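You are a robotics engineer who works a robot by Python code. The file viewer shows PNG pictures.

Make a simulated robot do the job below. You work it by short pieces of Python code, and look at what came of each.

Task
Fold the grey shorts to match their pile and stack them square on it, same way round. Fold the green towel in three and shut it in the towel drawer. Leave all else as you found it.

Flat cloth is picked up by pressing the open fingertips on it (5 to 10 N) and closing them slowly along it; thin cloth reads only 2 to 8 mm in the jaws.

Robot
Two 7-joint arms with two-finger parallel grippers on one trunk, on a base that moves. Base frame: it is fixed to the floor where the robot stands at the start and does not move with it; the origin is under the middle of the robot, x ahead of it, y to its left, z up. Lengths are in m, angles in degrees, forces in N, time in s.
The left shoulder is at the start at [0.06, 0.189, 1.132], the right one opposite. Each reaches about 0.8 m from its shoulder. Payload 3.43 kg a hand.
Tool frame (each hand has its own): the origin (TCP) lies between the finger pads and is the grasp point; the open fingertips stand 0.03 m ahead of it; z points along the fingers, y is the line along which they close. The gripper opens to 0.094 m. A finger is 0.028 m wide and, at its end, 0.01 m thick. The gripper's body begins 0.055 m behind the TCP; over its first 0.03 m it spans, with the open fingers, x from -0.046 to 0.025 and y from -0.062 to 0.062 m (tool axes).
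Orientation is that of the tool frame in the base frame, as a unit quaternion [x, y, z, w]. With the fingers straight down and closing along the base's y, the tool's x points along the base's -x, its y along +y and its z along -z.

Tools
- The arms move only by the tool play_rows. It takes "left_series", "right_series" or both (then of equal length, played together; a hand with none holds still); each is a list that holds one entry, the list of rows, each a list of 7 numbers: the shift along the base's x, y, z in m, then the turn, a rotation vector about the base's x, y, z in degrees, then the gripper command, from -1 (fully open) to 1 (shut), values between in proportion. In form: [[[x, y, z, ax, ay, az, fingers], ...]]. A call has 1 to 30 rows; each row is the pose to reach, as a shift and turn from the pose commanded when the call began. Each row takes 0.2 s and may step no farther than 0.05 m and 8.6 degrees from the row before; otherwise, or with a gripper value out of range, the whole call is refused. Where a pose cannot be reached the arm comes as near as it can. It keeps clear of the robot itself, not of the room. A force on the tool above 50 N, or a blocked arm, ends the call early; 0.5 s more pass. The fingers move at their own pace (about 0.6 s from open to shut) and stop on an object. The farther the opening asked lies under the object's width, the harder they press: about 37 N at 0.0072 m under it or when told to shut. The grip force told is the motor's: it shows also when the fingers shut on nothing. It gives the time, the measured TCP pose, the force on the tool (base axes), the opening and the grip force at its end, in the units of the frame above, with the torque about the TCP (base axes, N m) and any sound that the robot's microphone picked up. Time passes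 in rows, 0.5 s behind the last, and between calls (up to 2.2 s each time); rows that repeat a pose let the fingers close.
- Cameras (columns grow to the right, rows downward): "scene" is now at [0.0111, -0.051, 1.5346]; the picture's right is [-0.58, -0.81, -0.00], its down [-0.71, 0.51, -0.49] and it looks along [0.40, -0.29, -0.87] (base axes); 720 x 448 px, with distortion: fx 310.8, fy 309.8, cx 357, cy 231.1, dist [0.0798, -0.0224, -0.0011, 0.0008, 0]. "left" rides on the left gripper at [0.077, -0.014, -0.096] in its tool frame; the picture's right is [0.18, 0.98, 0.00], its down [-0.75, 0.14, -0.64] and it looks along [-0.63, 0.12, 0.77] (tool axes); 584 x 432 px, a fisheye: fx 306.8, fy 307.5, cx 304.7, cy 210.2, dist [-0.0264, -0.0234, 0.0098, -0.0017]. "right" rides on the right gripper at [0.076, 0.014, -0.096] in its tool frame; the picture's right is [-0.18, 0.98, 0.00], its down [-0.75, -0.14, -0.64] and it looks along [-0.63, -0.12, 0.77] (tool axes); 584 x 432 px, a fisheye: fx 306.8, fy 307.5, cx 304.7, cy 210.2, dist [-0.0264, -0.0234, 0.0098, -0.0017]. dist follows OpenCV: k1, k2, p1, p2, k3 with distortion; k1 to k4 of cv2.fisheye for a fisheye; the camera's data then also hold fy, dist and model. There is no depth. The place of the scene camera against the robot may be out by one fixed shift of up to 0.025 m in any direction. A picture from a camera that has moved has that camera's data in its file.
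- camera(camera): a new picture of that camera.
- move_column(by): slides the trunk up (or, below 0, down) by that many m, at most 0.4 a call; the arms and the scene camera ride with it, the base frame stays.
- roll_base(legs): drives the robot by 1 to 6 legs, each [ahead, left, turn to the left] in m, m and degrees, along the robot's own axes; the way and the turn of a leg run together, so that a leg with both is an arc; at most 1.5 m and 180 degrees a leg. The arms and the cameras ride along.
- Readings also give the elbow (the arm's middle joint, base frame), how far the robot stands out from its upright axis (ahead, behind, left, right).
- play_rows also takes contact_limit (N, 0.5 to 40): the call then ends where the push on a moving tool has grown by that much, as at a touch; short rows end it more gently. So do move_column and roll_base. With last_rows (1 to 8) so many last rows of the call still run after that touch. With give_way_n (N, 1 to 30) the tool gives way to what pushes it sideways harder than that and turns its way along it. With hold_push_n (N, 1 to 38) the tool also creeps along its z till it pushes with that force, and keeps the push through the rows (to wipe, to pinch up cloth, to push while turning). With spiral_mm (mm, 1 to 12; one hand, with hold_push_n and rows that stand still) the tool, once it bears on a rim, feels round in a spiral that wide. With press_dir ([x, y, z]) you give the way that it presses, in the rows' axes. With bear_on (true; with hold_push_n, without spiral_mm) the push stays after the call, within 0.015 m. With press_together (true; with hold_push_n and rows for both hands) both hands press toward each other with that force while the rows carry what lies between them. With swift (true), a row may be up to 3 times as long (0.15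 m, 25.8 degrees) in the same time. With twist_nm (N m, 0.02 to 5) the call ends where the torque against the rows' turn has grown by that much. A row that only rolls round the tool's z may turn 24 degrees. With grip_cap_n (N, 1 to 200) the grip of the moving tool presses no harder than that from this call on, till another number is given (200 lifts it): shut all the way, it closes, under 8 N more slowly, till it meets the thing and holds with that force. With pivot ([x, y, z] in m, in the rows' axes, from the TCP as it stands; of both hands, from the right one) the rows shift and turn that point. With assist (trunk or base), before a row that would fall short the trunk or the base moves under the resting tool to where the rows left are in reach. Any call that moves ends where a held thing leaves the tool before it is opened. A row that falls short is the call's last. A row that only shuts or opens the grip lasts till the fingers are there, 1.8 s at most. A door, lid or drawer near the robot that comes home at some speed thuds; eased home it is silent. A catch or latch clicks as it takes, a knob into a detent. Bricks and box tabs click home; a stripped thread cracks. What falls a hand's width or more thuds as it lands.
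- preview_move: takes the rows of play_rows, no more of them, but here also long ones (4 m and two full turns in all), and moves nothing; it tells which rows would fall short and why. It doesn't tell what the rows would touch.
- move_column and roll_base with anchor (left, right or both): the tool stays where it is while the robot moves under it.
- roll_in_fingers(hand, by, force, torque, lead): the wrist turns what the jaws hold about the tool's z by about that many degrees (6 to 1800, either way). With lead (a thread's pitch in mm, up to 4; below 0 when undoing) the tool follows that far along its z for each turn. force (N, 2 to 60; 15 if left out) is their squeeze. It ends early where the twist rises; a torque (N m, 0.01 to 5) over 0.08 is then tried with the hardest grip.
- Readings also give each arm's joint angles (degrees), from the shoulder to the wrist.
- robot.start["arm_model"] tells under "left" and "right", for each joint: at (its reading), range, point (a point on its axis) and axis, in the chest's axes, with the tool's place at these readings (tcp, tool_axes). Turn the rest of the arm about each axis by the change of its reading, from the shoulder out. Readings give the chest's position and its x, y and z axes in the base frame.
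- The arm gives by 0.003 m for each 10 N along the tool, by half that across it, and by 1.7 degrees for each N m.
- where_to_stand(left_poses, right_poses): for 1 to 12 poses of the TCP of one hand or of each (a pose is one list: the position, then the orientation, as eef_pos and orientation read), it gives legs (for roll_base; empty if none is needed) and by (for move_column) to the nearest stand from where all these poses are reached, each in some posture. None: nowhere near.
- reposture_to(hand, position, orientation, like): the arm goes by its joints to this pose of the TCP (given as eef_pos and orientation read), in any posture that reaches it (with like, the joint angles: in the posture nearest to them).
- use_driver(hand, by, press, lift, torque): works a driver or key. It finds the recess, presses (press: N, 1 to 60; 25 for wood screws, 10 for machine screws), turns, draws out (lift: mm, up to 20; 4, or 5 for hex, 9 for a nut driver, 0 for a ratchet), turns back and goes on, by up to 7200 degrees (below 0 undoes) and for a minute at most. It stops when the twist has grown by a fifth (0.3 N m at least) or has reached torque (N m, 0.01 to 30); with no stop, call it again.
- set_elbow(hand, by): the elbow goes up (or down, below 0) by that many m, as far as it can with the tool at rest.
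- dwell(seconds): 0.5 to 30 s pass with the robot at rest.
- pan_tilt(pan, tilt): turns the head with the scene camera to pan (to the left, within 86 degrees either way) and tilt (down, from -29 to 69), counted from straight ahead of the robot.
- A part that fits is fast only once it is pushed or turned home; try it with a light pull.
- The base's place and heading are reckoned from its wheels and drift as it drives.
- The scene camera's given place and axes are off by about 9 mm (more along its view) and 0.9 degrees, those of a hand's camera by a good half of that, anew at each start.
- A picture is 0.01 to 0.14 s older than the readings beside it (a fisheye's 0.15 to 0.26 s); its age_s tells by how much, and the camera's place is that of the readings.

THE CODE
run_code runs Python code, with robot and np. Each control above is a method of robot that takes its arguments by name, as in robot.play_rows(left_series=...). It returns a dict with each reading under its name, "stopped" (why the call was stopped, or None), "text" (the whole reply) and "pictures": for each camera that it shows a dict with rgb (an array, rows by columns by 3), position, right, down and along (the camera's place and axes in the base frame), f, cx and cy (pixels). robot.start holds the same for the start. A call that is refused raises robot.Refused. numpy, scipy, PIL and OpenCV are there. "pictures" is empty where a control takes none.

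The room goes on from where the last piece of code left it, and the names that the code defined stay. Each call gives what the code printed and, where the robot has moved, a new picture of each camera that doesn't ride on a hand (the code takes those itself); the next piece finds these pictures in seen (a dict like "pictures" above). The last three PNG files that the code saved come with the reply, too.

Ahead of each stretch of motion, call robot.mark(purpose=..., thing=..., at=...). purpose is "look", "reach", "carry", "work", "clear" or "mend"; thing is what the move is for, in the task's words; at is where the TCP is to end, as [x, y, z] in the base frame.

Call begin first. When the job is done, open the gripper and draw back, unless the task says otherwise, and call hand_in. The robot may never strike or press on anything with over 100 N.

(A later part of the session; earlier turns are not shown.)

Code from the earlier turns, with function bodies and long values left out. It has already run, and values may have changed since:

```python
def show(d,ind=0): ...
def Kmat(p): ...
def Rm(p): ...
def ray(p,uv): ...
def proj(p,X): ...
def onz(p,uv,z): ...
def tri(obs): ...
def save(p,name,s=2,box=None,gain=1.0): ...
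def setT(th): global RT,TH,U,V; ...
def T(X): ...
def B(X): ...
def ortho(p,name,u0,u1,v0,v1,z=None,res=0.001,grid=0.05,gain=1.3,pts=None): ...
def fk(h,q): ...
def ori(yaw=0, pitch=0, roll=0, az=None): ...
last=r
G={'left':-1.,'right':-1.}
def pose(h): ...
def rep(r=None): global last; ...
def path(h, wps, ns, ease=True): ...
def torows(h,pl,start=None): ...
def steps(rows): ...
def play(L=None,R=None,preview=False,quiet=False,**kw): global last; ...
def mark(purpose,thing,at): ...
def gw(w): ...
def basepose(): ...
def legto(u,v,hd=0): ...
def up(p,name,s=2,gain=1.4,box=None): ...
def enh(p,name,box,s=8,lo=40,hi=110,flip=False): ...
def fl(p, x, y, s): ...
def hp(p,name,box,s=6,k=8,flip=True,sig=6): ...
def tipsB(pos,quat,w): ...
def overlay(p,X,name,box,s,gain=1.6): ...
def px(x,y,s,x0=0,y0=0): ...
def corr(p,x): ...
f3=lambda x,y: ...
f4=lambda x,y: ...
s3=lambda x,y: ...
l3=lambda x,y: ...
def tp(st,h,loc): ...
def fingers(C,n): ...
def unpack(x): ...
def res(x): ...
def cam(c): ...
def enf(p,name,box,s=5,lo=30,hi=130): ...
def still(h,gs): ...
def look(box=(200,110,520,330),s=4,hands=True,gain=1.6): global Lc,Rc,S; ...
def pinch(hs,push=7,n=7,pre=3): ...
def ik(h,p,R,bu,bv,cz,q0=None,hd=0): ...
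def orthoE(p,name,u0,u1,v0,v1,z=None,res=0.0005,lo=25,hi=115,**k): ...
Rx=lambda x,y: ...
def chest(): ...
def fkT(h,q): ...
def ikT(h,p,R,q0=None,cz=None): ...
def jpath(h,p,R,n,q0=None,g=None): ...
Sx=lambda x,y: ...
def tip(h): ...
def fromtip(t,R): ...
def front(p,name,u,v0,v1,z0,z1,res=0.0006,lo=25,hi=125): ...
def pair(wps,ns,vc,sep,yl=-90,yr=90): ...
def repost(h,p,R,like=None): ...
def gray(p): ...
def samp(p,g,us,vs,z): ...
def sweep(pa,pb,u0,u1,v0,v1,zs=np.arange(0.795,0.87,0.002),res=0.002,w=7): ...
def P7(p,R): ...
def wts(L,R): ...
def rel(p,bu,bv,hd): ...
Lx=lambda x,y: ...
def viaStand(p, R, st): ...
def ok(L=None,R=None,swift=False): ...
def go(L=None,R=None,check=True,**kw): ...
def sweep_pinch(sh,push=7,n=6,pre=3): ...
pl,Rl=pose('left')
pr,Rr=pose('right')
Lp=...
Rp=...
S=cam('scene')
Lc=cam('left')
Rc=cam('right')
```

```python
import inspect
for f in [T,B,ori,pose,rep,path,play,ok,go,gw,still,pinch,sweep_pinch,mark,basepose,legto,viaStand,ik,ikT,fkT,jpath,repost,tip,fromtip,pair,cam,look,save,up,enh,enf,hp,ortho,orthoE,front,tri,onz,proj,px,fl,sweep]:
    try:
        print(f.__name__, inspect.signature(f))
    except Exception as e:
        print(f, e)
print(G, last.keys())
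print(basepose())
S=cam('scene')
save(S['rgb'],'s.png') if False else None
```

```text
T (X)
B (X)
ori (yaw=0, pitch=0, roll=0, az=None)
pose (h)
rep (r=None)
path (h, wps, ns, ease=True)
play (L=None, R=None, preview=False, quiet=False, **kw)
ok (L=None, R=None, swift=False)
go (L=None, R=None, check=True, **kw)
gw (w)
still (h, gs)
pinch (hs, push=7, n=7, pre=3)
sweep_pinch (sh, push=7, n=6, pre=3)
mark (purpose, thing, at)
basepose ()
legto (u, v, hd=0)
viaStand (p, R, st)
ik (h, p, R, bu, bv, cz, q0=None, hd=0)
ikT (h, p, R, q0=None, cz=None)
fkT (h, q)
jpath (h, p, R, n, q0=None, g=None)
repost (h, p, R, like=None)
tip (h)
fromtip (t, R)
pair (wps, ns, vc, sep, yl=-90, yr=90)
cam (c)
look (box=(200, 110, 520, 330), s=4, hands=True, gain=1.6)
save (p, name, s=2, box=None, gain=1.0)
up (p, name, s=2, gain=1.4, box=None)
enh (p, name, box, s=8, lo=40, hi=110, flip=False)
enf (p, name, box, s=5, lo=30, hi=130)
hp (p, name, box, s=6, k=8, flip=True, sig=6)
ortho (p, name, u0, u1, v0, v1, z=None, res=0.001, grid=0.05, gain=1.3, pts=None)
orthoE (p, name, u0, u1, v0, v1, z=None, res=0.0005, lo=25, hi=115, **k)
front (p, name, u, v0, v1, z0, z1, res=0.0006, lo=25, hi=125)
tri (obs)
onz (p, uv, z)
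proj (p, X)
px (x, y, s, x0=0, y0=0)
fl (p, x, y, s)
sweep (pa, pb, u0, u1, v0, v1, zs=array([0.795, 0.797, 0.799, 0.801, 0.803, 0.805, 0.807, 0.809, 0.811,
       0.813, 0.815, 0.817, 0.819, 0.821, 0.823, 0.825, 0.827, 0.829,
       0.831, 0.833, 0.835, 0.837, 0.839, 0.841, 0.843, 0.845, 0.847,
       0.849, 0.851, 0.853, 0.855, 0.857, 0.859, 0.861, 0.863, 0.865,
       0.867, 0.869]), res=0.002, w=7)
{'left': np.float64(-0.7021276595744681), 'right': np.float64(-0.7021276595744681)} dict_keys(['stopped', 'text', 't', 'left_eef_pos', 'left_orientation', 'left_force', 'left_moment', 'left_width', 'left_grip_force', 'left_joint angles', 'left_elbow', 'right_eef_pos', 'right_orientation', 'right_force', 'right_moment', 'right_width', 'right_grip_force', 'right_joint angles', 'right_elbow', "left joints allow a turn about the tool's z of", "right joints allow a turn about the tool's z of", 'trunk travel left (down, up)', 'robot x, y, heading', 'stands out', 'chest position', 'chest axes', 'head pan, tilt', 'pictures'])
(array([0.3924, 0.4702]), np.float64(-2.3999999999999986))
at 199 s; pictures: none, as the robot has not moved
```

```python
look()
orthoE(S,'o.png',0.55,1.15,0.25,1.05,z=0.81,res=0.0008,lo=20,hi=200)
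from PIL import Image
a=np.hstack([Lc['rgb'],Rc['rgb']]); Image.fromarray(a).resize((a.shape[1]*3//2,a.shape[0]*3//2),Image.LANCZOS).save('h.png')
Image.fromarray(S['rgb']).resize((1440,896),Image.LANCZOS).save('s.png')
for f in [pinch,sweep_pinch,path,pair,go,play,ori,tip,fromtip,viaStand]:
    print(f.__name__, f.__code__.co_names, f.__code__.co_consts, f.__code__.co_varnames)
```

```text
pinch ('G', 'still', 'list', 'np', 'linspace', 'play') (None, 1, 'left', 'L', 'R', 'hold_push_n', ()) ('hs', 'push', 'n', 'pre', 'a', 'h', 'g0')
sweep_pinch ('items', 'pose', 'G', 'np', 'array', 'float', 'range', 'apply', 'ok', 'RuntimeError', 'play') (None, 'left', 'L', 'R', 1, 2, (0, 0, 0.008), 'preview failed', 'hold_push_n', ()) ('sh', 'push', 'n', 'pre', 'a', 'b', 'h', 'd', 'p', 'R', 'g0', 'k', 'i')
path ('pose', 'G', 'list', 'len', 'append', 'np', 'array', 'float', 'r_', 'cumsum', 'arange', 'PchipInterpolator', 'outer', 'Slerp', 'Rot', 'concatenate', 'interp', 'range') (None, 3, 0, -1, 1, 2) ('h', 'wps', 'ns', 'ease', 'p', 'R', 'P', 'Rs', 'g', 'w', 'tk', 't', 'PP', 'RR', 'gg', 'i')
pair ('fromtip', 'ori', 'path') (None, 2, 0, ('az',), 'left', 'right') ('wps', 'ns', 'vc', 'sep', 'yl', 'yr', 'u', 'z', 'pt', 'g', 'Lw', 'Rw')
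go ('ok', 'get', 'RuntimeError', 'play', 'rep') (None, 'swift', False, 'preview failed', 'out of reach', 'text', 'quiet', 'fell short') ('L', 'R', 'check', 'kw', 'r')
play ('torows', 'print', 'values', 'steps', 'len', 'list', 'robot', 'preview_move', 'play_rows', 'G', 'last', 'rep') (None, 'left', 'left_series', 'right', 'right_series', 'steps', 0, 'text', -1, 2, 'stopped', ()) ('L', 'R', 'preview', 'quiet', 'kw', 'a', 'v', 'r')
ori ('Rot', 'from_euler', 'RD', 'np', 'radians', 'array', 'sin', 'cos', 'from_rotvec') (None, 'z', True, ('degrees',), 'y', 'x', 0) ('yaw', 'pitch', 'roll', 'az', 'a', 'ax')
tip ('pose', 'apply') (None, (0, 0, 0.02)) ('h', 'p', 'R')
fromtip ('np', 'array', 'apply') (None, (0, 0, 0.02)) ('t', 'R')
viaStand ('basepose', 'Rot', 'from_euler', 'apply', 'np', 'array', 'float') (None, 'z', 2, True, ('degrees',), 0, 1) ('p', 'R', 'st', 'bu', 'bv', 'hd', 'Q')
at 199 s; pictures: o.png, h.png, s.png
```

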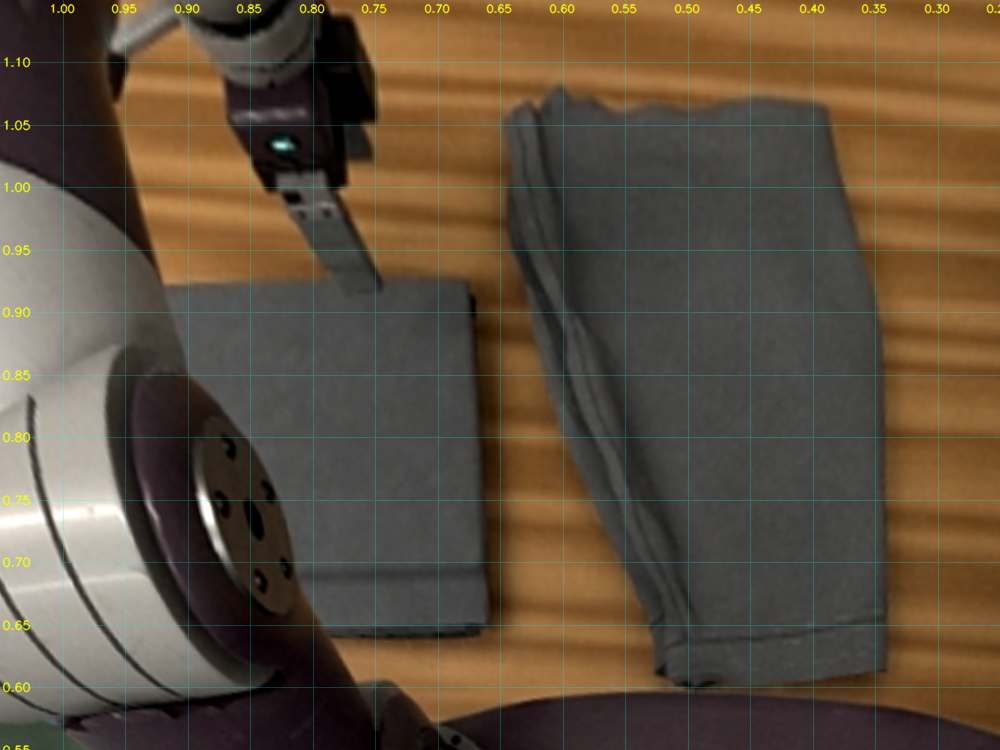

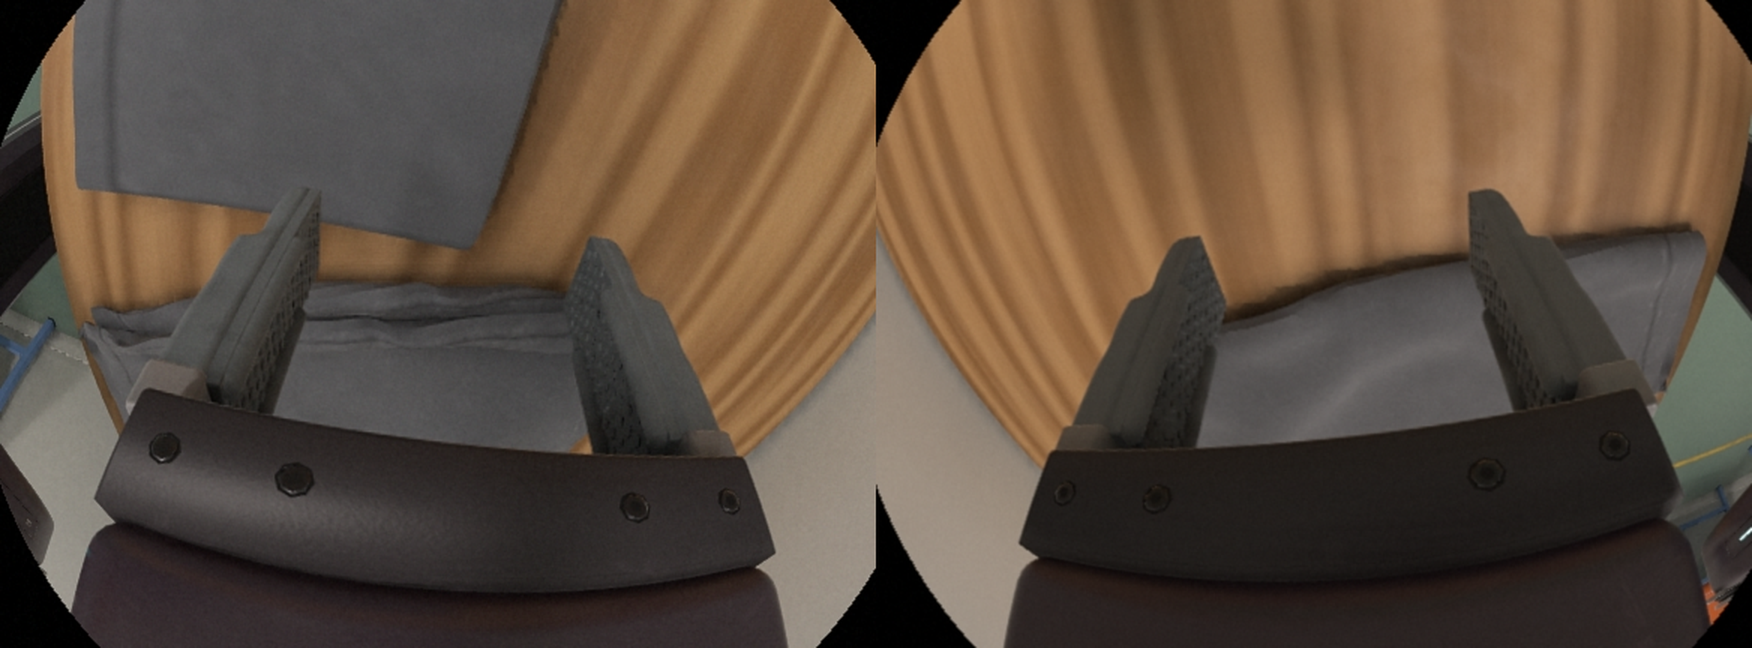

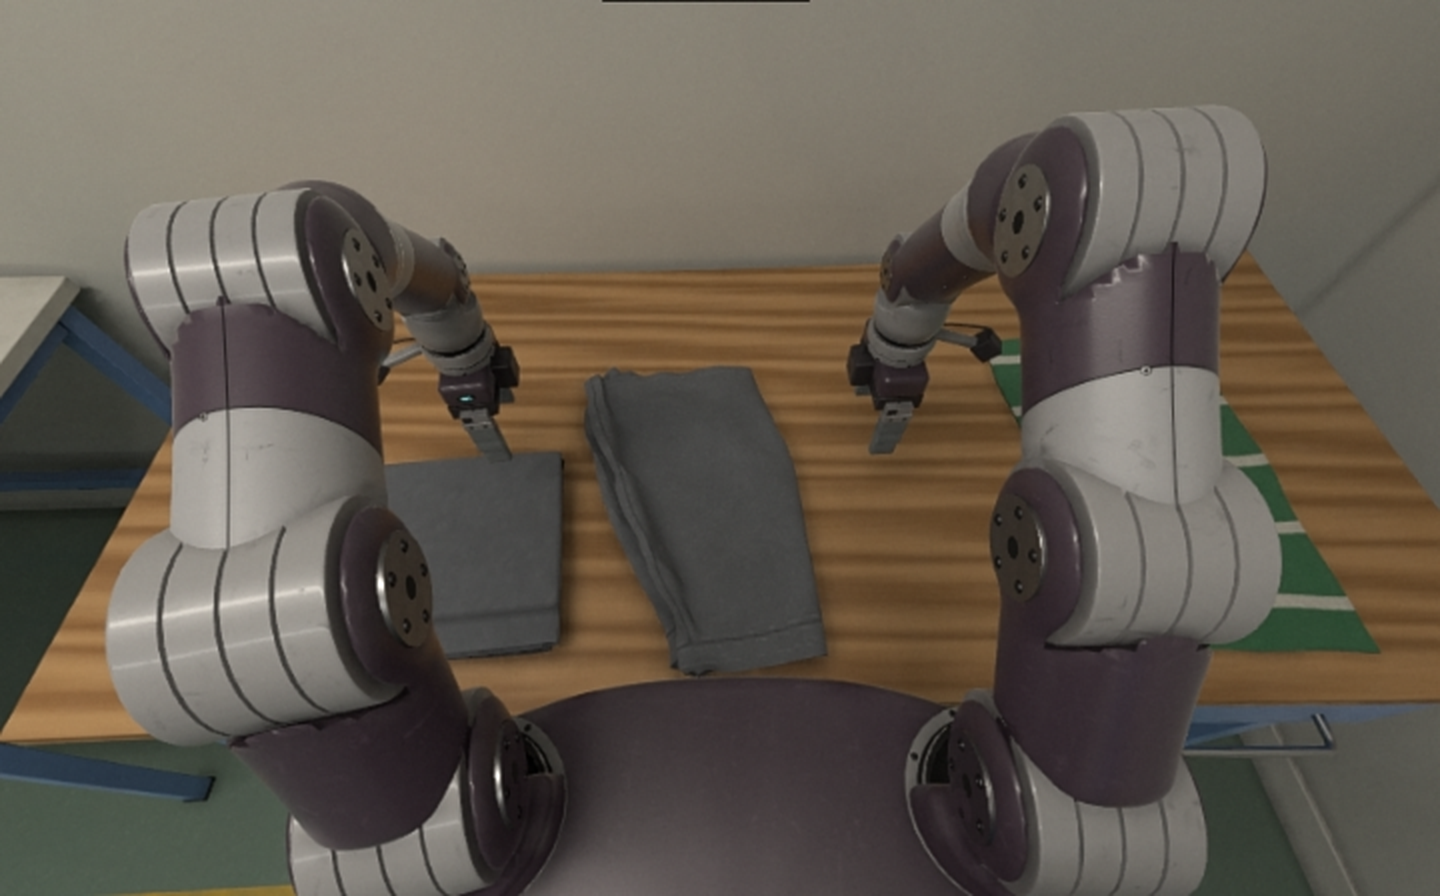

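```python
g=gw(0.064)
pl=np.array([0.880,0.580,0.842]); pr=np.array([0.884,0.364,0.842])
mark('reach','grey shorts',(pl+pr)/2)
L=path('left',[((0.882,0.60,0.89),ori(-90),g),(pl,ori(-90),g)],[5,3])
R=path('right',[((0.882,0.35,0.89),ori(90),g),(pr,ori(90),g)],[5,3])
go(L,R)
pinch(['left','right'],push=8,n=6,pre=3)
look()
a=np.hstack([Lc['rgb'],Rc['rgb']]); Image.fromarray(a).resize((a.shape[1]*3//2,a.shape[0]*3//2),Image.LANCZOS).save('h.png')
```

```text
t 202.0 stopped: None | base [0.5219, 0.3205, -21.0] chest z 1.1294
  left [0.8793 0.5795 0.8421] z [ 0.01  0.   -1.  ] y [1.   0.   0.01] F [-0.1  0.3  1. ] w 0.0636 gf 0.6 q [-7.6, 34.5, 42.5, 72.1, -0.3, 30.5, -79.5]
  right [0.8846 0.3646 0.8418] z [-0.    0.01 -1.  ] y [-1. -0.  0.] F [-0.8 -0.4  0.5] w 0.0644 gf 0.8 q [-13.7, 52.0, 12.0, 86.5, 0.8, 29.5, -79.8]
  >> left joints allow a turn about the tool's z of: [90.0, -250.0]
  >> right joints allow a turn about the tool's z of: [250.0, -90.0]
t 210.3 stopped: None | base [0.5219, 0.3205, -21.0] chest z 1.1294
  left [0.8796 0.5791 0.8366] z [-0. -0. -1.] y [ 1. -0. -0.] F [-1.2 -2.3  7.5] w 0.0063 gf 18.7 q [-7.5, 35.9, 42.2, 71.1, 0.1, 30.6, -79.9]
  right [0.8842 0.3649 0.8367] z [-0.    0.01 -1.  ] y [-1. -0.  0.] F [-1.2 -0.7  9.7] w 0.0063 gf 16.4 q [-13.7, 53.0, 12.0, 85.4, 0.9, 29.6, -79.9]
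  >> left joints allow a turn about the tool's z of: [90.0, -250.0]
  >> right joints allow a turn about the tool's z of: [250.0, -90.0]
at 210 s; pictures: scene, l.png, r.png, h.png
```

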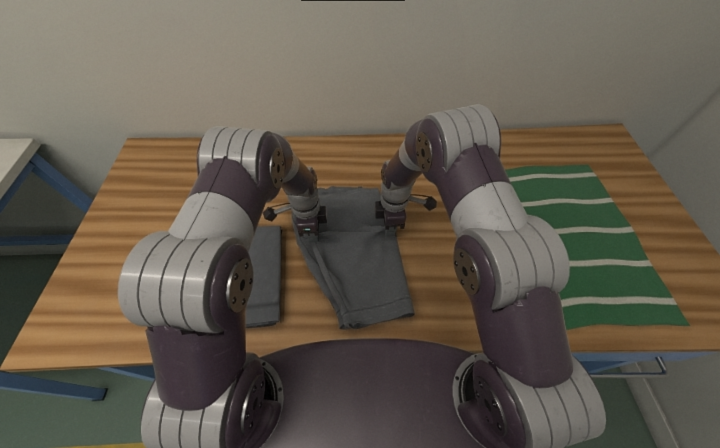

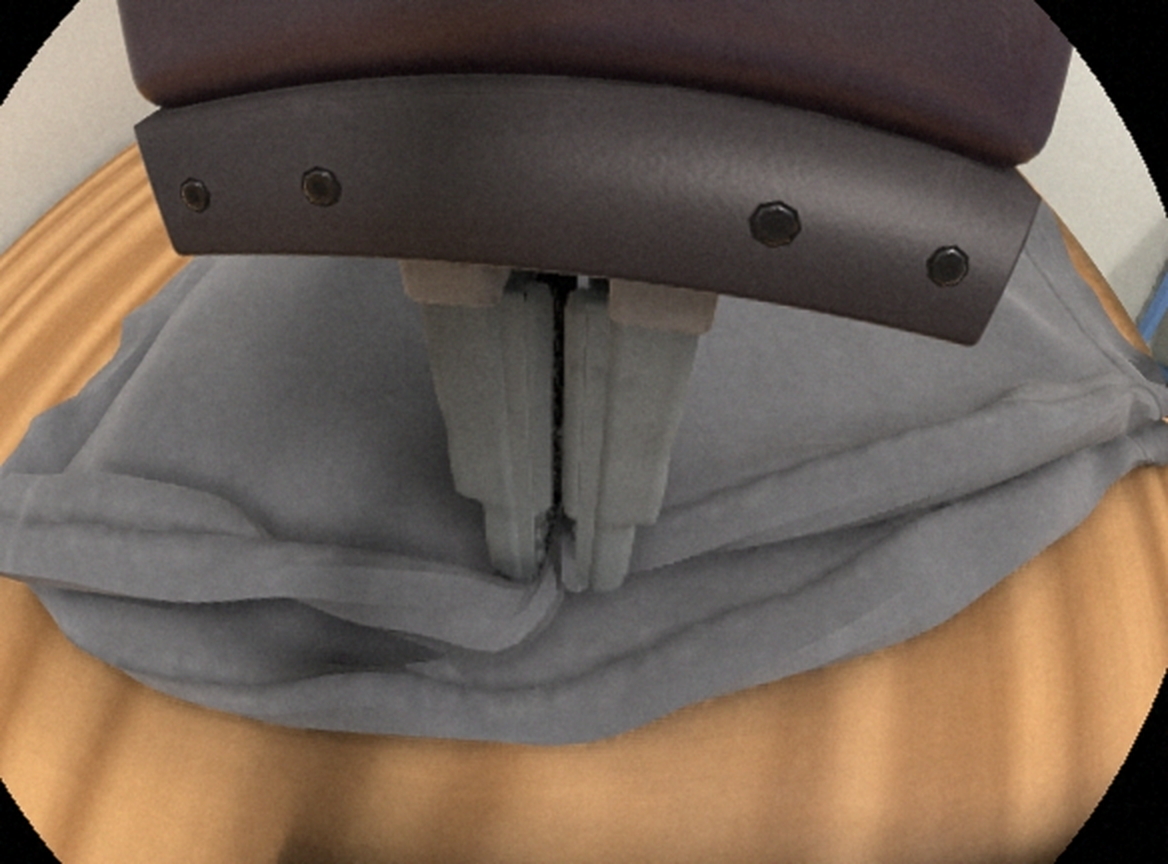

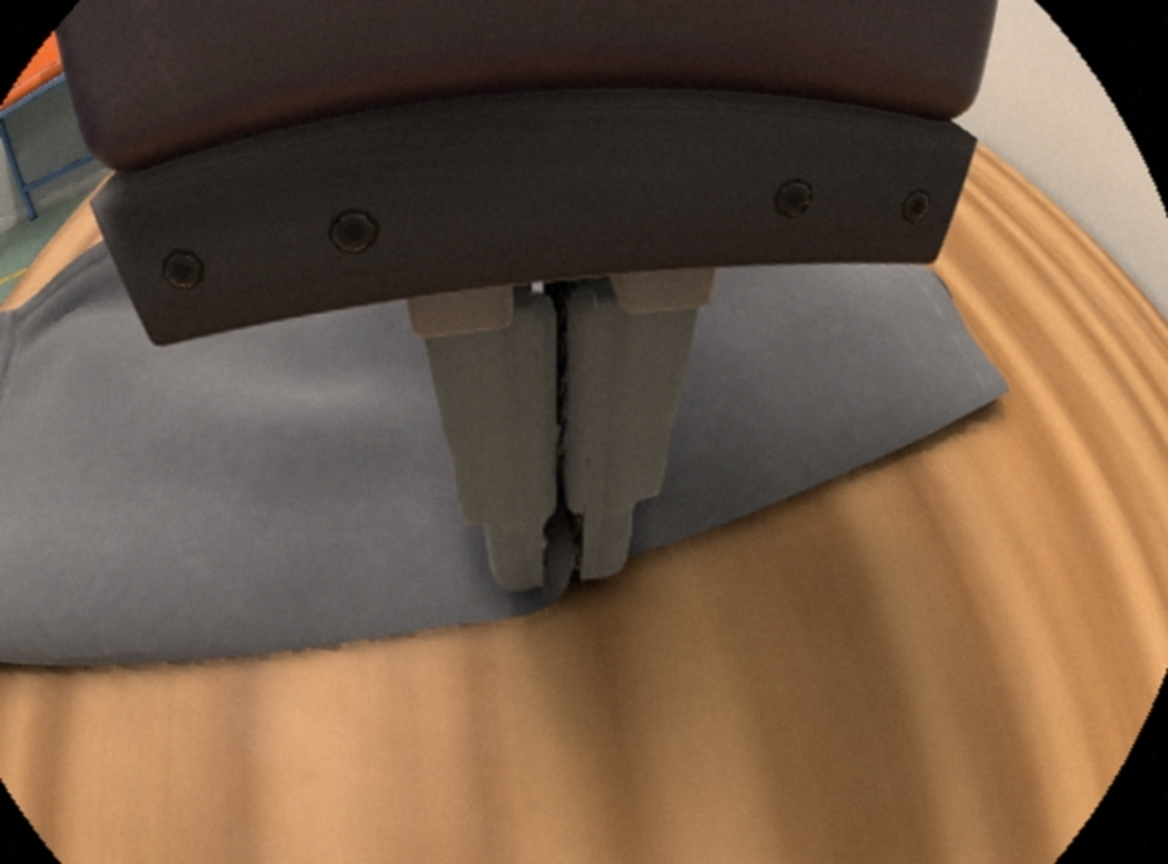

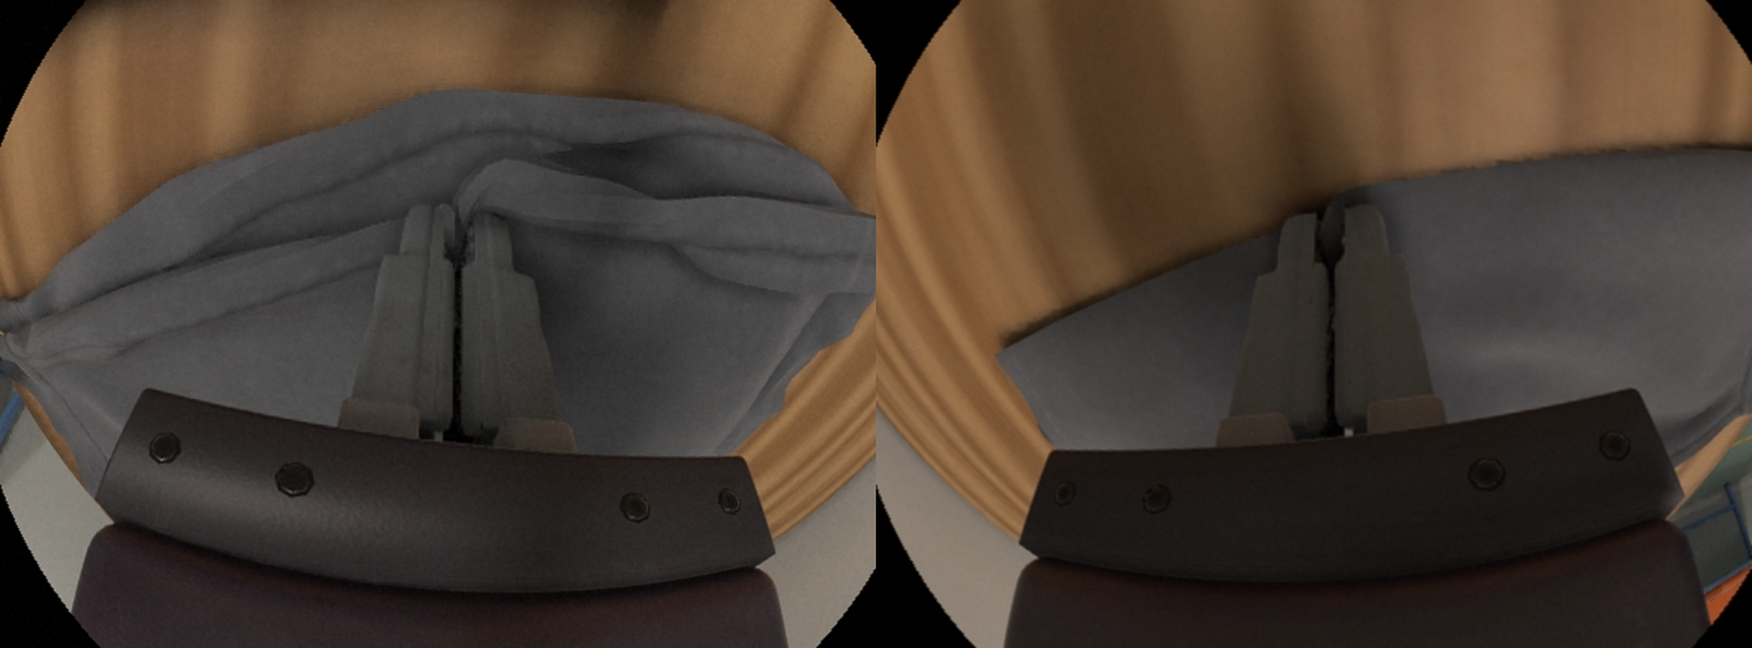

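```python
mark('work','grey shorts',(0.875,0.472,0.91))
L=path('left',[((0.875,0.579,0.91),ori(-90),1)],[5])
R=path('right',[((0.879,0.365,0.91),ori(90),1)],[5])
go(L,R)
look()
```

```text
t 211.9 stopped: None | base [0.5219, 0.3205, -21.0] chest z 1.1294
  left [0.876  0.5797 0.9061] z [-0. -0. -1.] y [ 1. -0. -0.] F [-0.7 -0.3  0.1] w 0.0041 gf 37.1 q [-7.6, 25.4, 40.1, 77.2, 0.3, 37.1, -80.0]
  right [0.8793 0.3649 0.906 ] z [ 0. -0. -1.] y [-1. -0. -0.] F [-0.   1.  -0.9] w 0.0049 gf 37.2 q [-14.1, 42.7, 10.7, 91.2, -0.2, 35.1, -78.6]
  >> left joints allow a turn about the tool's z of: [90.0, -250.0]
  >> right joints allow a turn about the tool's z of: [250.0, -90.0]
at 212 s; pictures: scene, s.png, l.png, r.png
```

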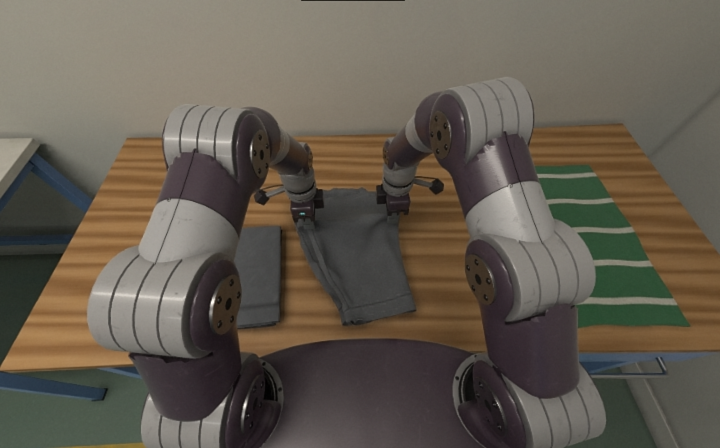

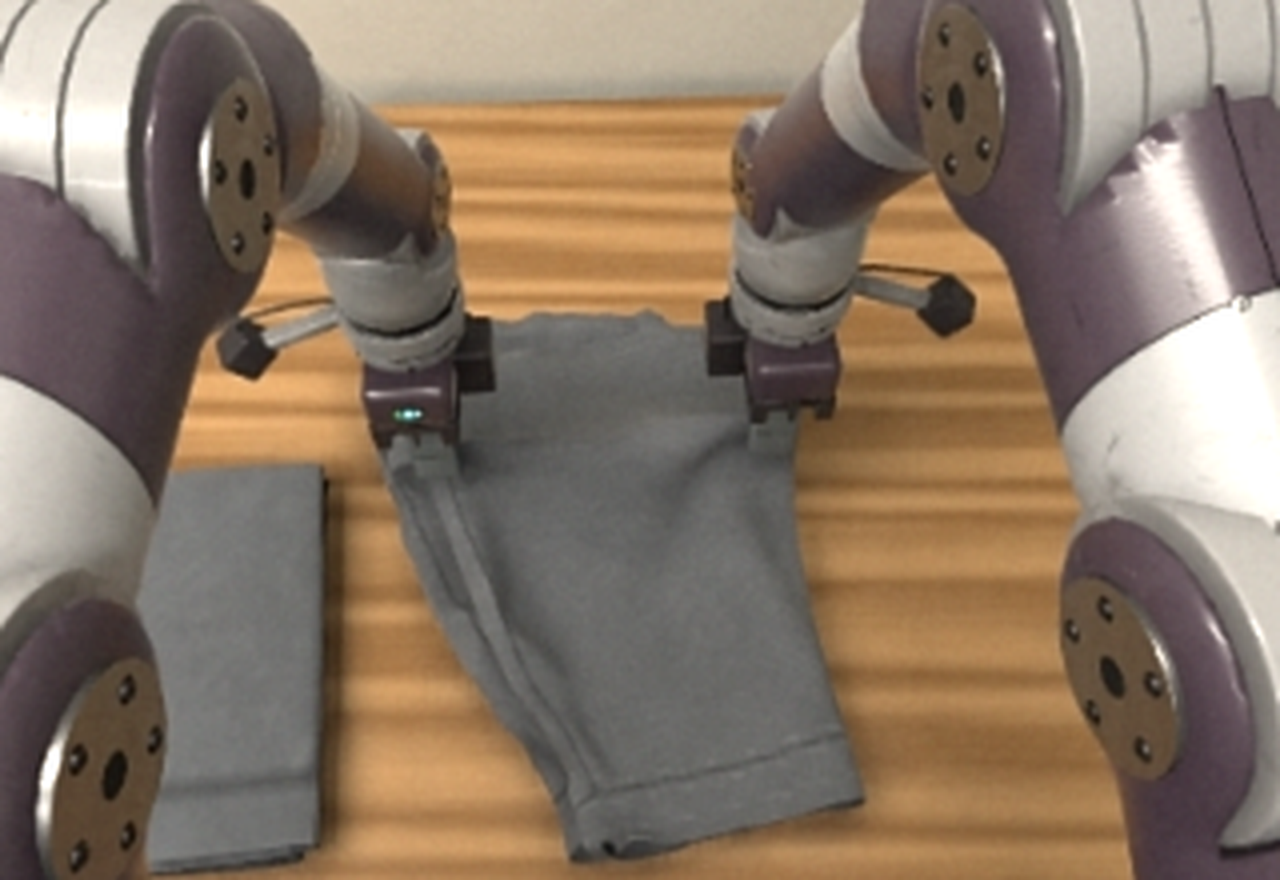

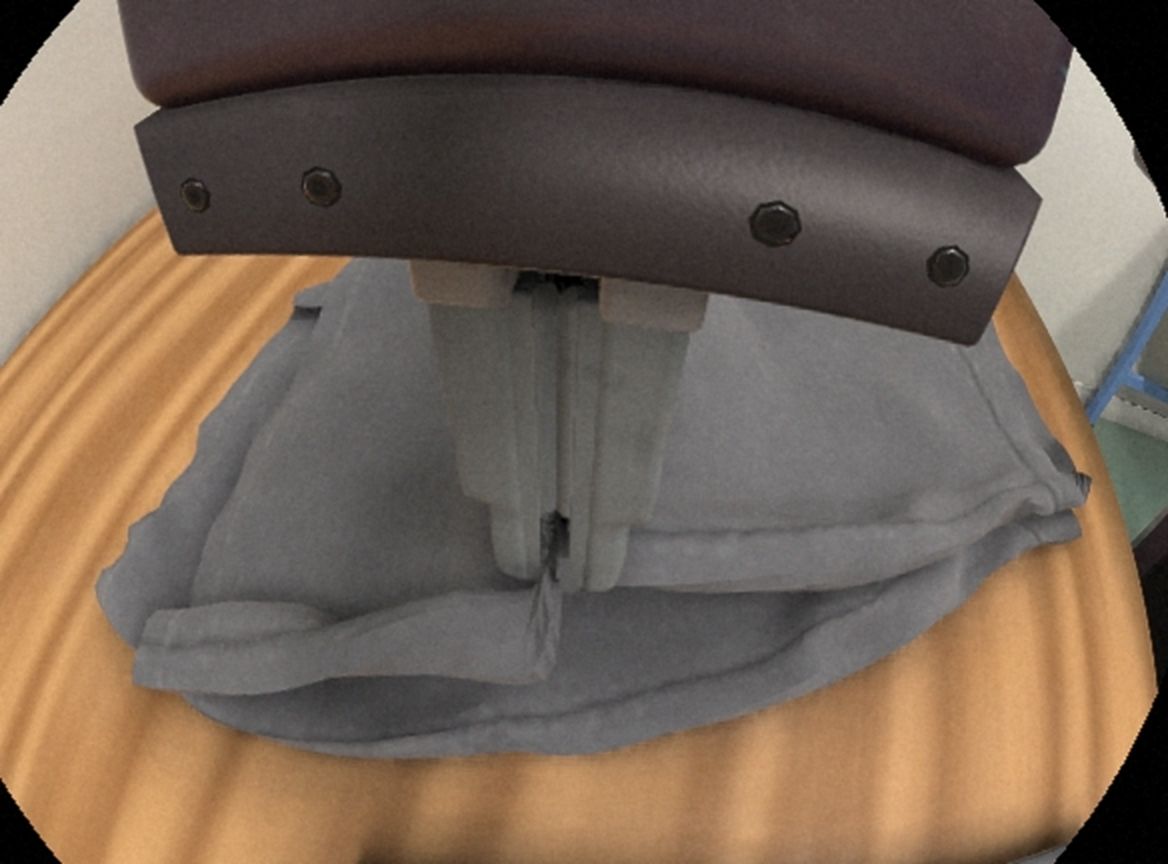

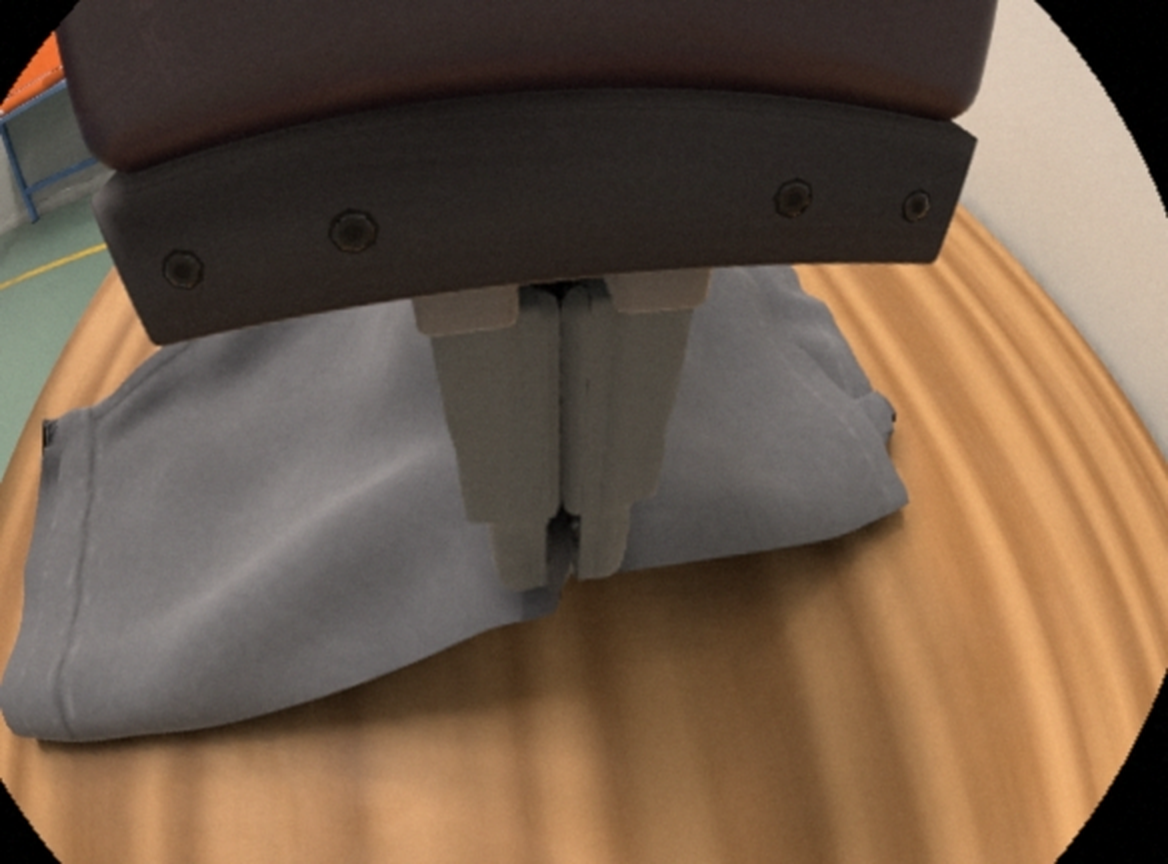

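```python
orthoE(Lc,'o1.png',0.60,1.10,0.45,0.70,z=0.808,res=0.0005,lo=50,hi=190)
orthoE(S,'o2.png',0.55,1.15,0.25,0.75,z=0.808,res=0.0007,lo=30,hi=130)
```

```text
at 212 s; pictures: o1.png, o2.png
```

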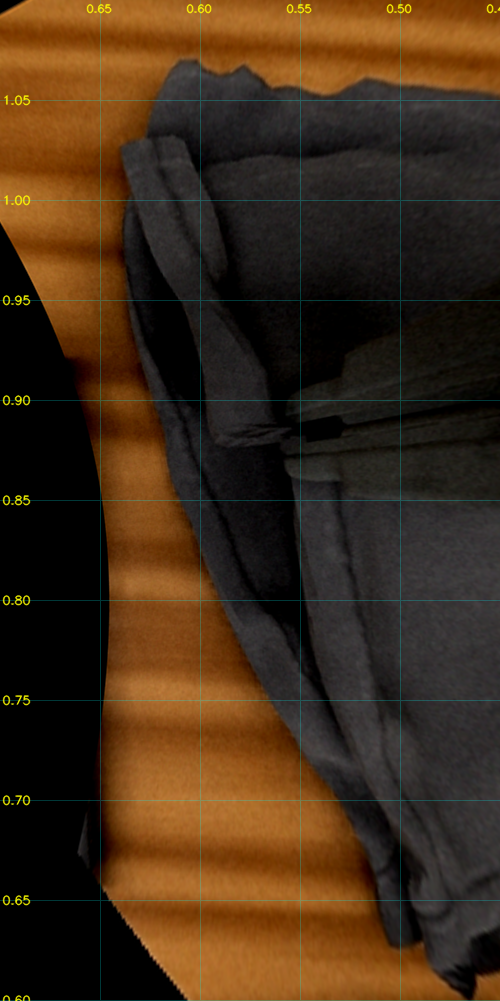

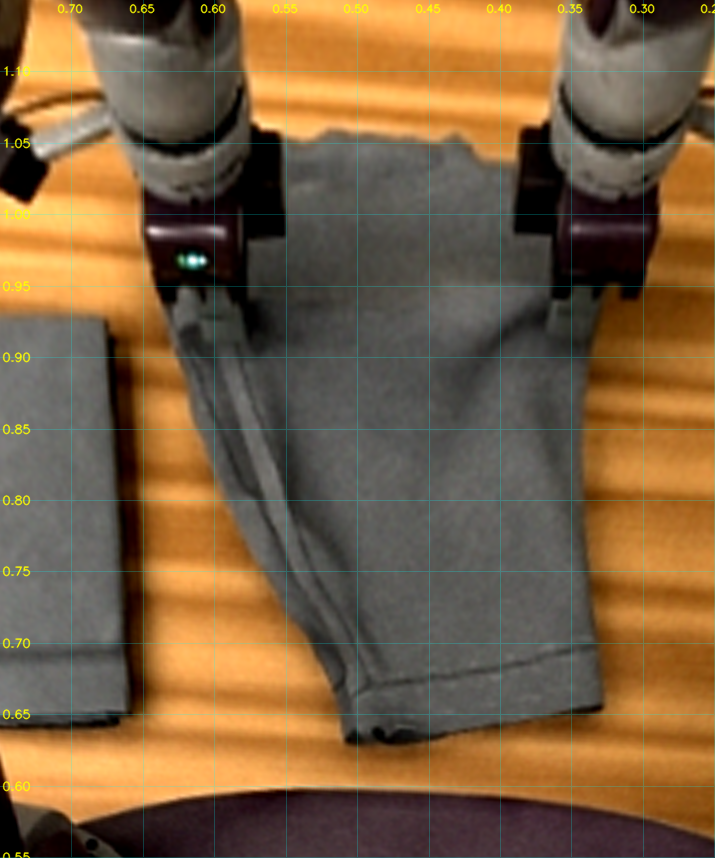

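```python
g=gw(0.066)
Rl=ori(-80,8,az=-90)
print(Rl.apply([0,0,1]),Rl.apply([0,1,0]))
pl=fromtip((0.880,0.604,0.828),Rl)
mark('mend','grey shorts',pl)
L=path('left',[((0.880,0.579,0.848),ori(-90),1),((0.880,0.585,0.858),ori(-88),g),(pl+[0,-0.003,0.012],Rl,g),(pl,Rl,g)],[4,4,3,2])
R=path('right',[((0.884,0.365,0.852),ori(90),1),((0.884,0.365,0.852),ori(90),1)],[4,9])
go(L,R)
look()
orthoE(Lc,'o1.png',0.70,1.08,0.48,0.70,z=0.808,res=0.0004,lo=40,hi=170)
```

```text
[ 0.     -0.1392 -0.9903] [ 0.9848  0.172  -0.0242]
t 215.2 stopped: None | base [0.5219, 0.3205, -21.0] chest z 1.1294
  left [0.8793 0.6071 0.8475] z [ 0.01 -0.13 -0.99] y [ 0.98  0.18 -0.02] F [-0.4  0.4  0.5] w 0.066 gf 0.1 q [-0.2, 32.5, 43.4, 73.7, 15.1, 30.3, -89.9]
  right [0.8842 0.3652 0.8526] z [ 0. -0. -1.] y [-1.    0.01 -0.  ] F [-0.  -0.2  0.3] w 0.0049 gf 36.4 q [-14.0, 50.0, 12.6, 86.8, -0.3, 30.4, -78.2]
  >> left joints allow a turn about the tool's z of: [80.0, -260.0]
  >> right joints allow a turn about the tool's z of: [250.0, -90.0]
at 215 s; pictures: scene, l.png, r.png, o1.png
```

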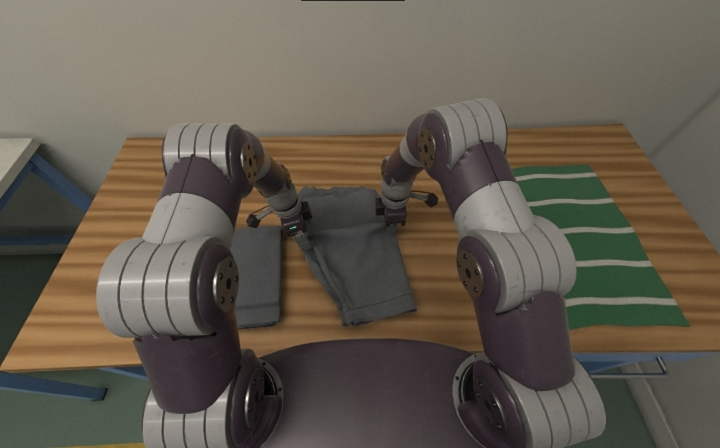

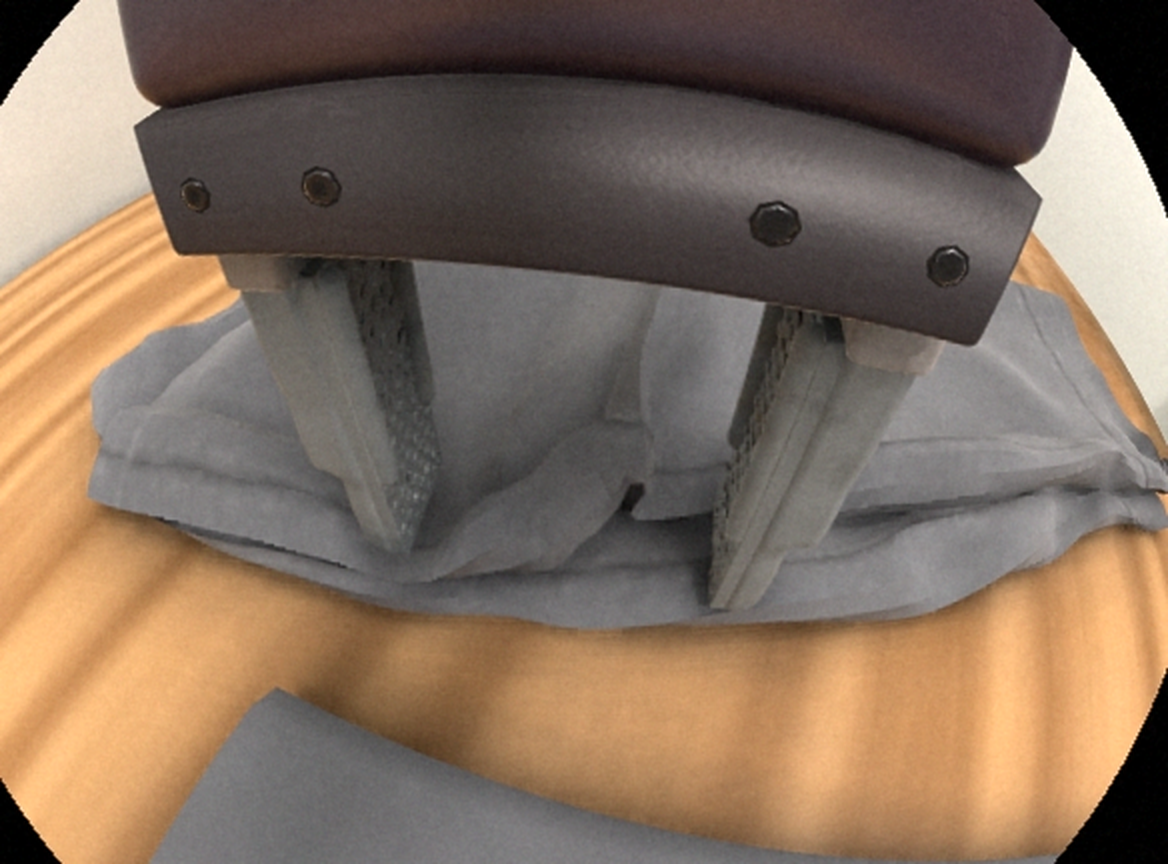

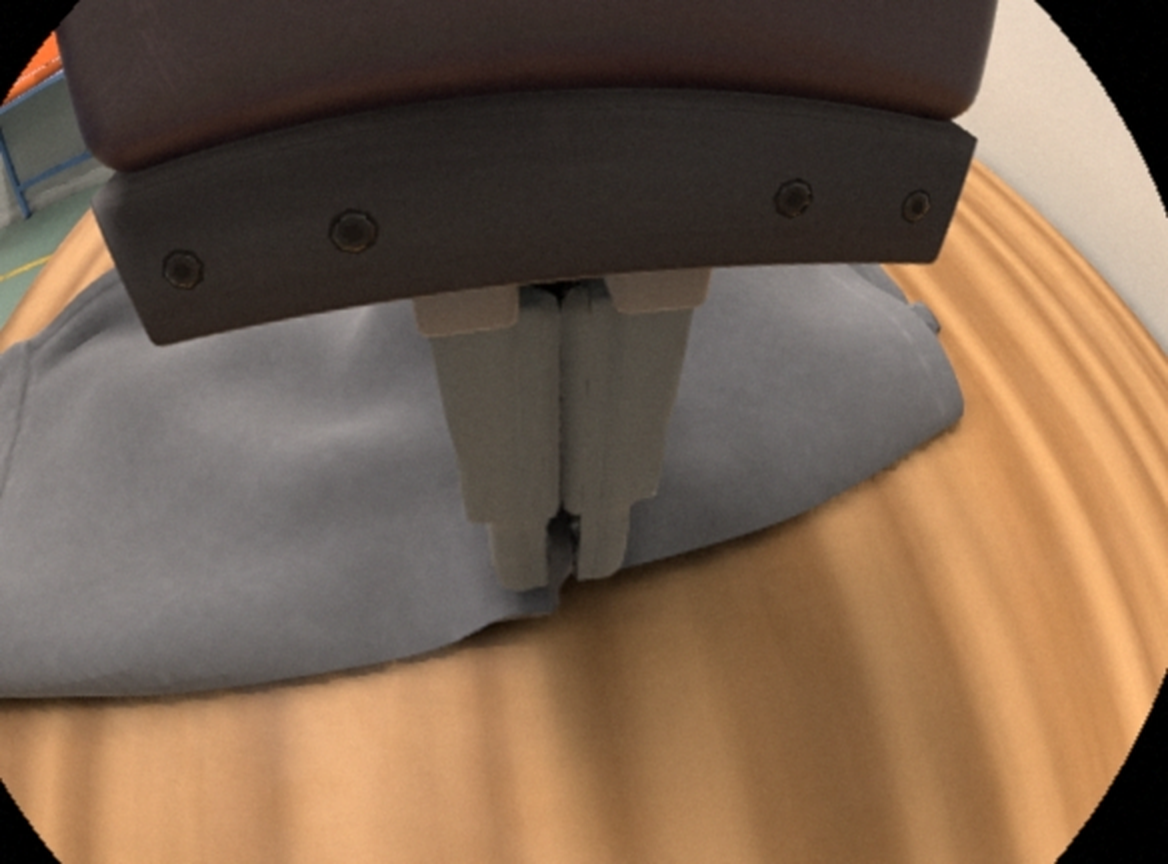

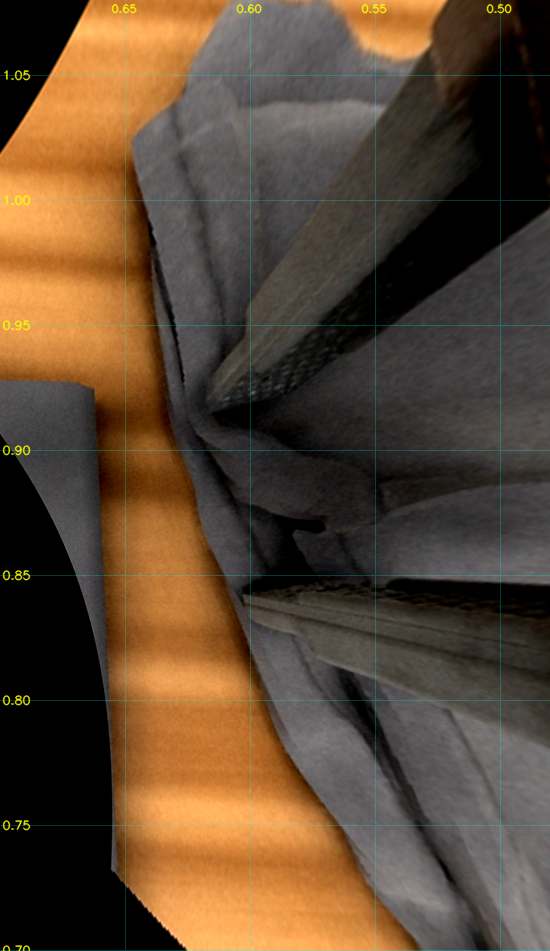

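```python
Rl=ori(-75,6,az=-90)
pl=fromtip((0.880,0.609,0.819),Rl)
mark('mend','grey shorts',pl)
L=path('left',[(pl,Rl,gw(0.066))],[3])
go(L,None)
pinch(['left'],push=10,n=6,pre=3)
mark('work','grey shorts',(0.878,0.485,0.90))
L=path('left',[((0.876,0.606,0.90),ori(-85),1)],[5])
R=path('right',[((0.880,0.366,0.90),ori(90),1)],[5])
go(L,R)
look()
```

```text
t 216.1 stopped: None | base [0.5219, 0.3205, -21.0] chest z 1.1294
  left [0.8795 0.6108 0.8396] z [-0.   -0.1  -0.99] y [ 0.97  0.25 -0.03] F [-0.7  0.2  1.2] w 0.0658 gf 0.0 q [-0.5, 34.4, 42.6, 73.2, 11.8, 30.0, -82.2]
  right [0.884  0.365  0.8527] z [ 0. -0. -1.] y [-1.    0.01 -0.  ] F [-0.1 -0.3  0.2] w 0.0049 gf 37.5 q [-14.0, 50.0, 12.6, 86.8, -0.3, 30.4, -78.2]
  >> left joints allow a turn about the tool's z of: [90.0, -250.0]
t 219.7 stopped: None | base [0.5219, 0.3205, -21.0] chest z 1.1295
  left [0.8825 0.6099 0.8362] z [ 0.   -0.1  -0.99] y [ 0.97  0.26 -0.03] F [ 0.4  0.3 12.2] w 0.0071 gf 32.8 q [-0.6, 35.4, 42.4, 72.4, 11.8, 29.7, -82.0]
  right [0.8839 0.3649 0.8528] z [ 0. -0. -1.] y [-1.    0.01 -0.  ] F [0. 0. 0.] w 0.0049 gf 36.4 q [-14.0, 50.0, 12.6, 86.7, -0.2, 30.4, -78.2]
  >> left joints allow a turn about the tool's z of: [90.0, -250.0]
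t 221.8 stopped: None | base [0.5219, 0.3205, -21.0] chest z 1.1293
  left [0.8734 0.6065 0.8951] z [-0.  0. -1.] y [ 1.    0.09 -0.  ] F [-0.5  0.5  0.1] w 0.0066 gf 31.3 q [-4.1, 26.2, 40.4, 78.4, -0.2, 35.0, -77.9]
  right [0.8793 0.3664 0.8994] z [-0.01 -0.   -1.  ] y [-1.    0.01  0.01] F [-0.3 -0.1 -0.7] w 0.0049 gf 37.0 q [-14.3, 43.6, 11.4, 90.0, -0.1, 35.3, -78.1]
  >> left joints allow a turn about the tool's z of: [90.0, -250.0]
  >> right joints allow a turn about the tool's z of: [250.0, -90.0]
at 222 s; pictures: scene, s.png, l.png, r.png
```

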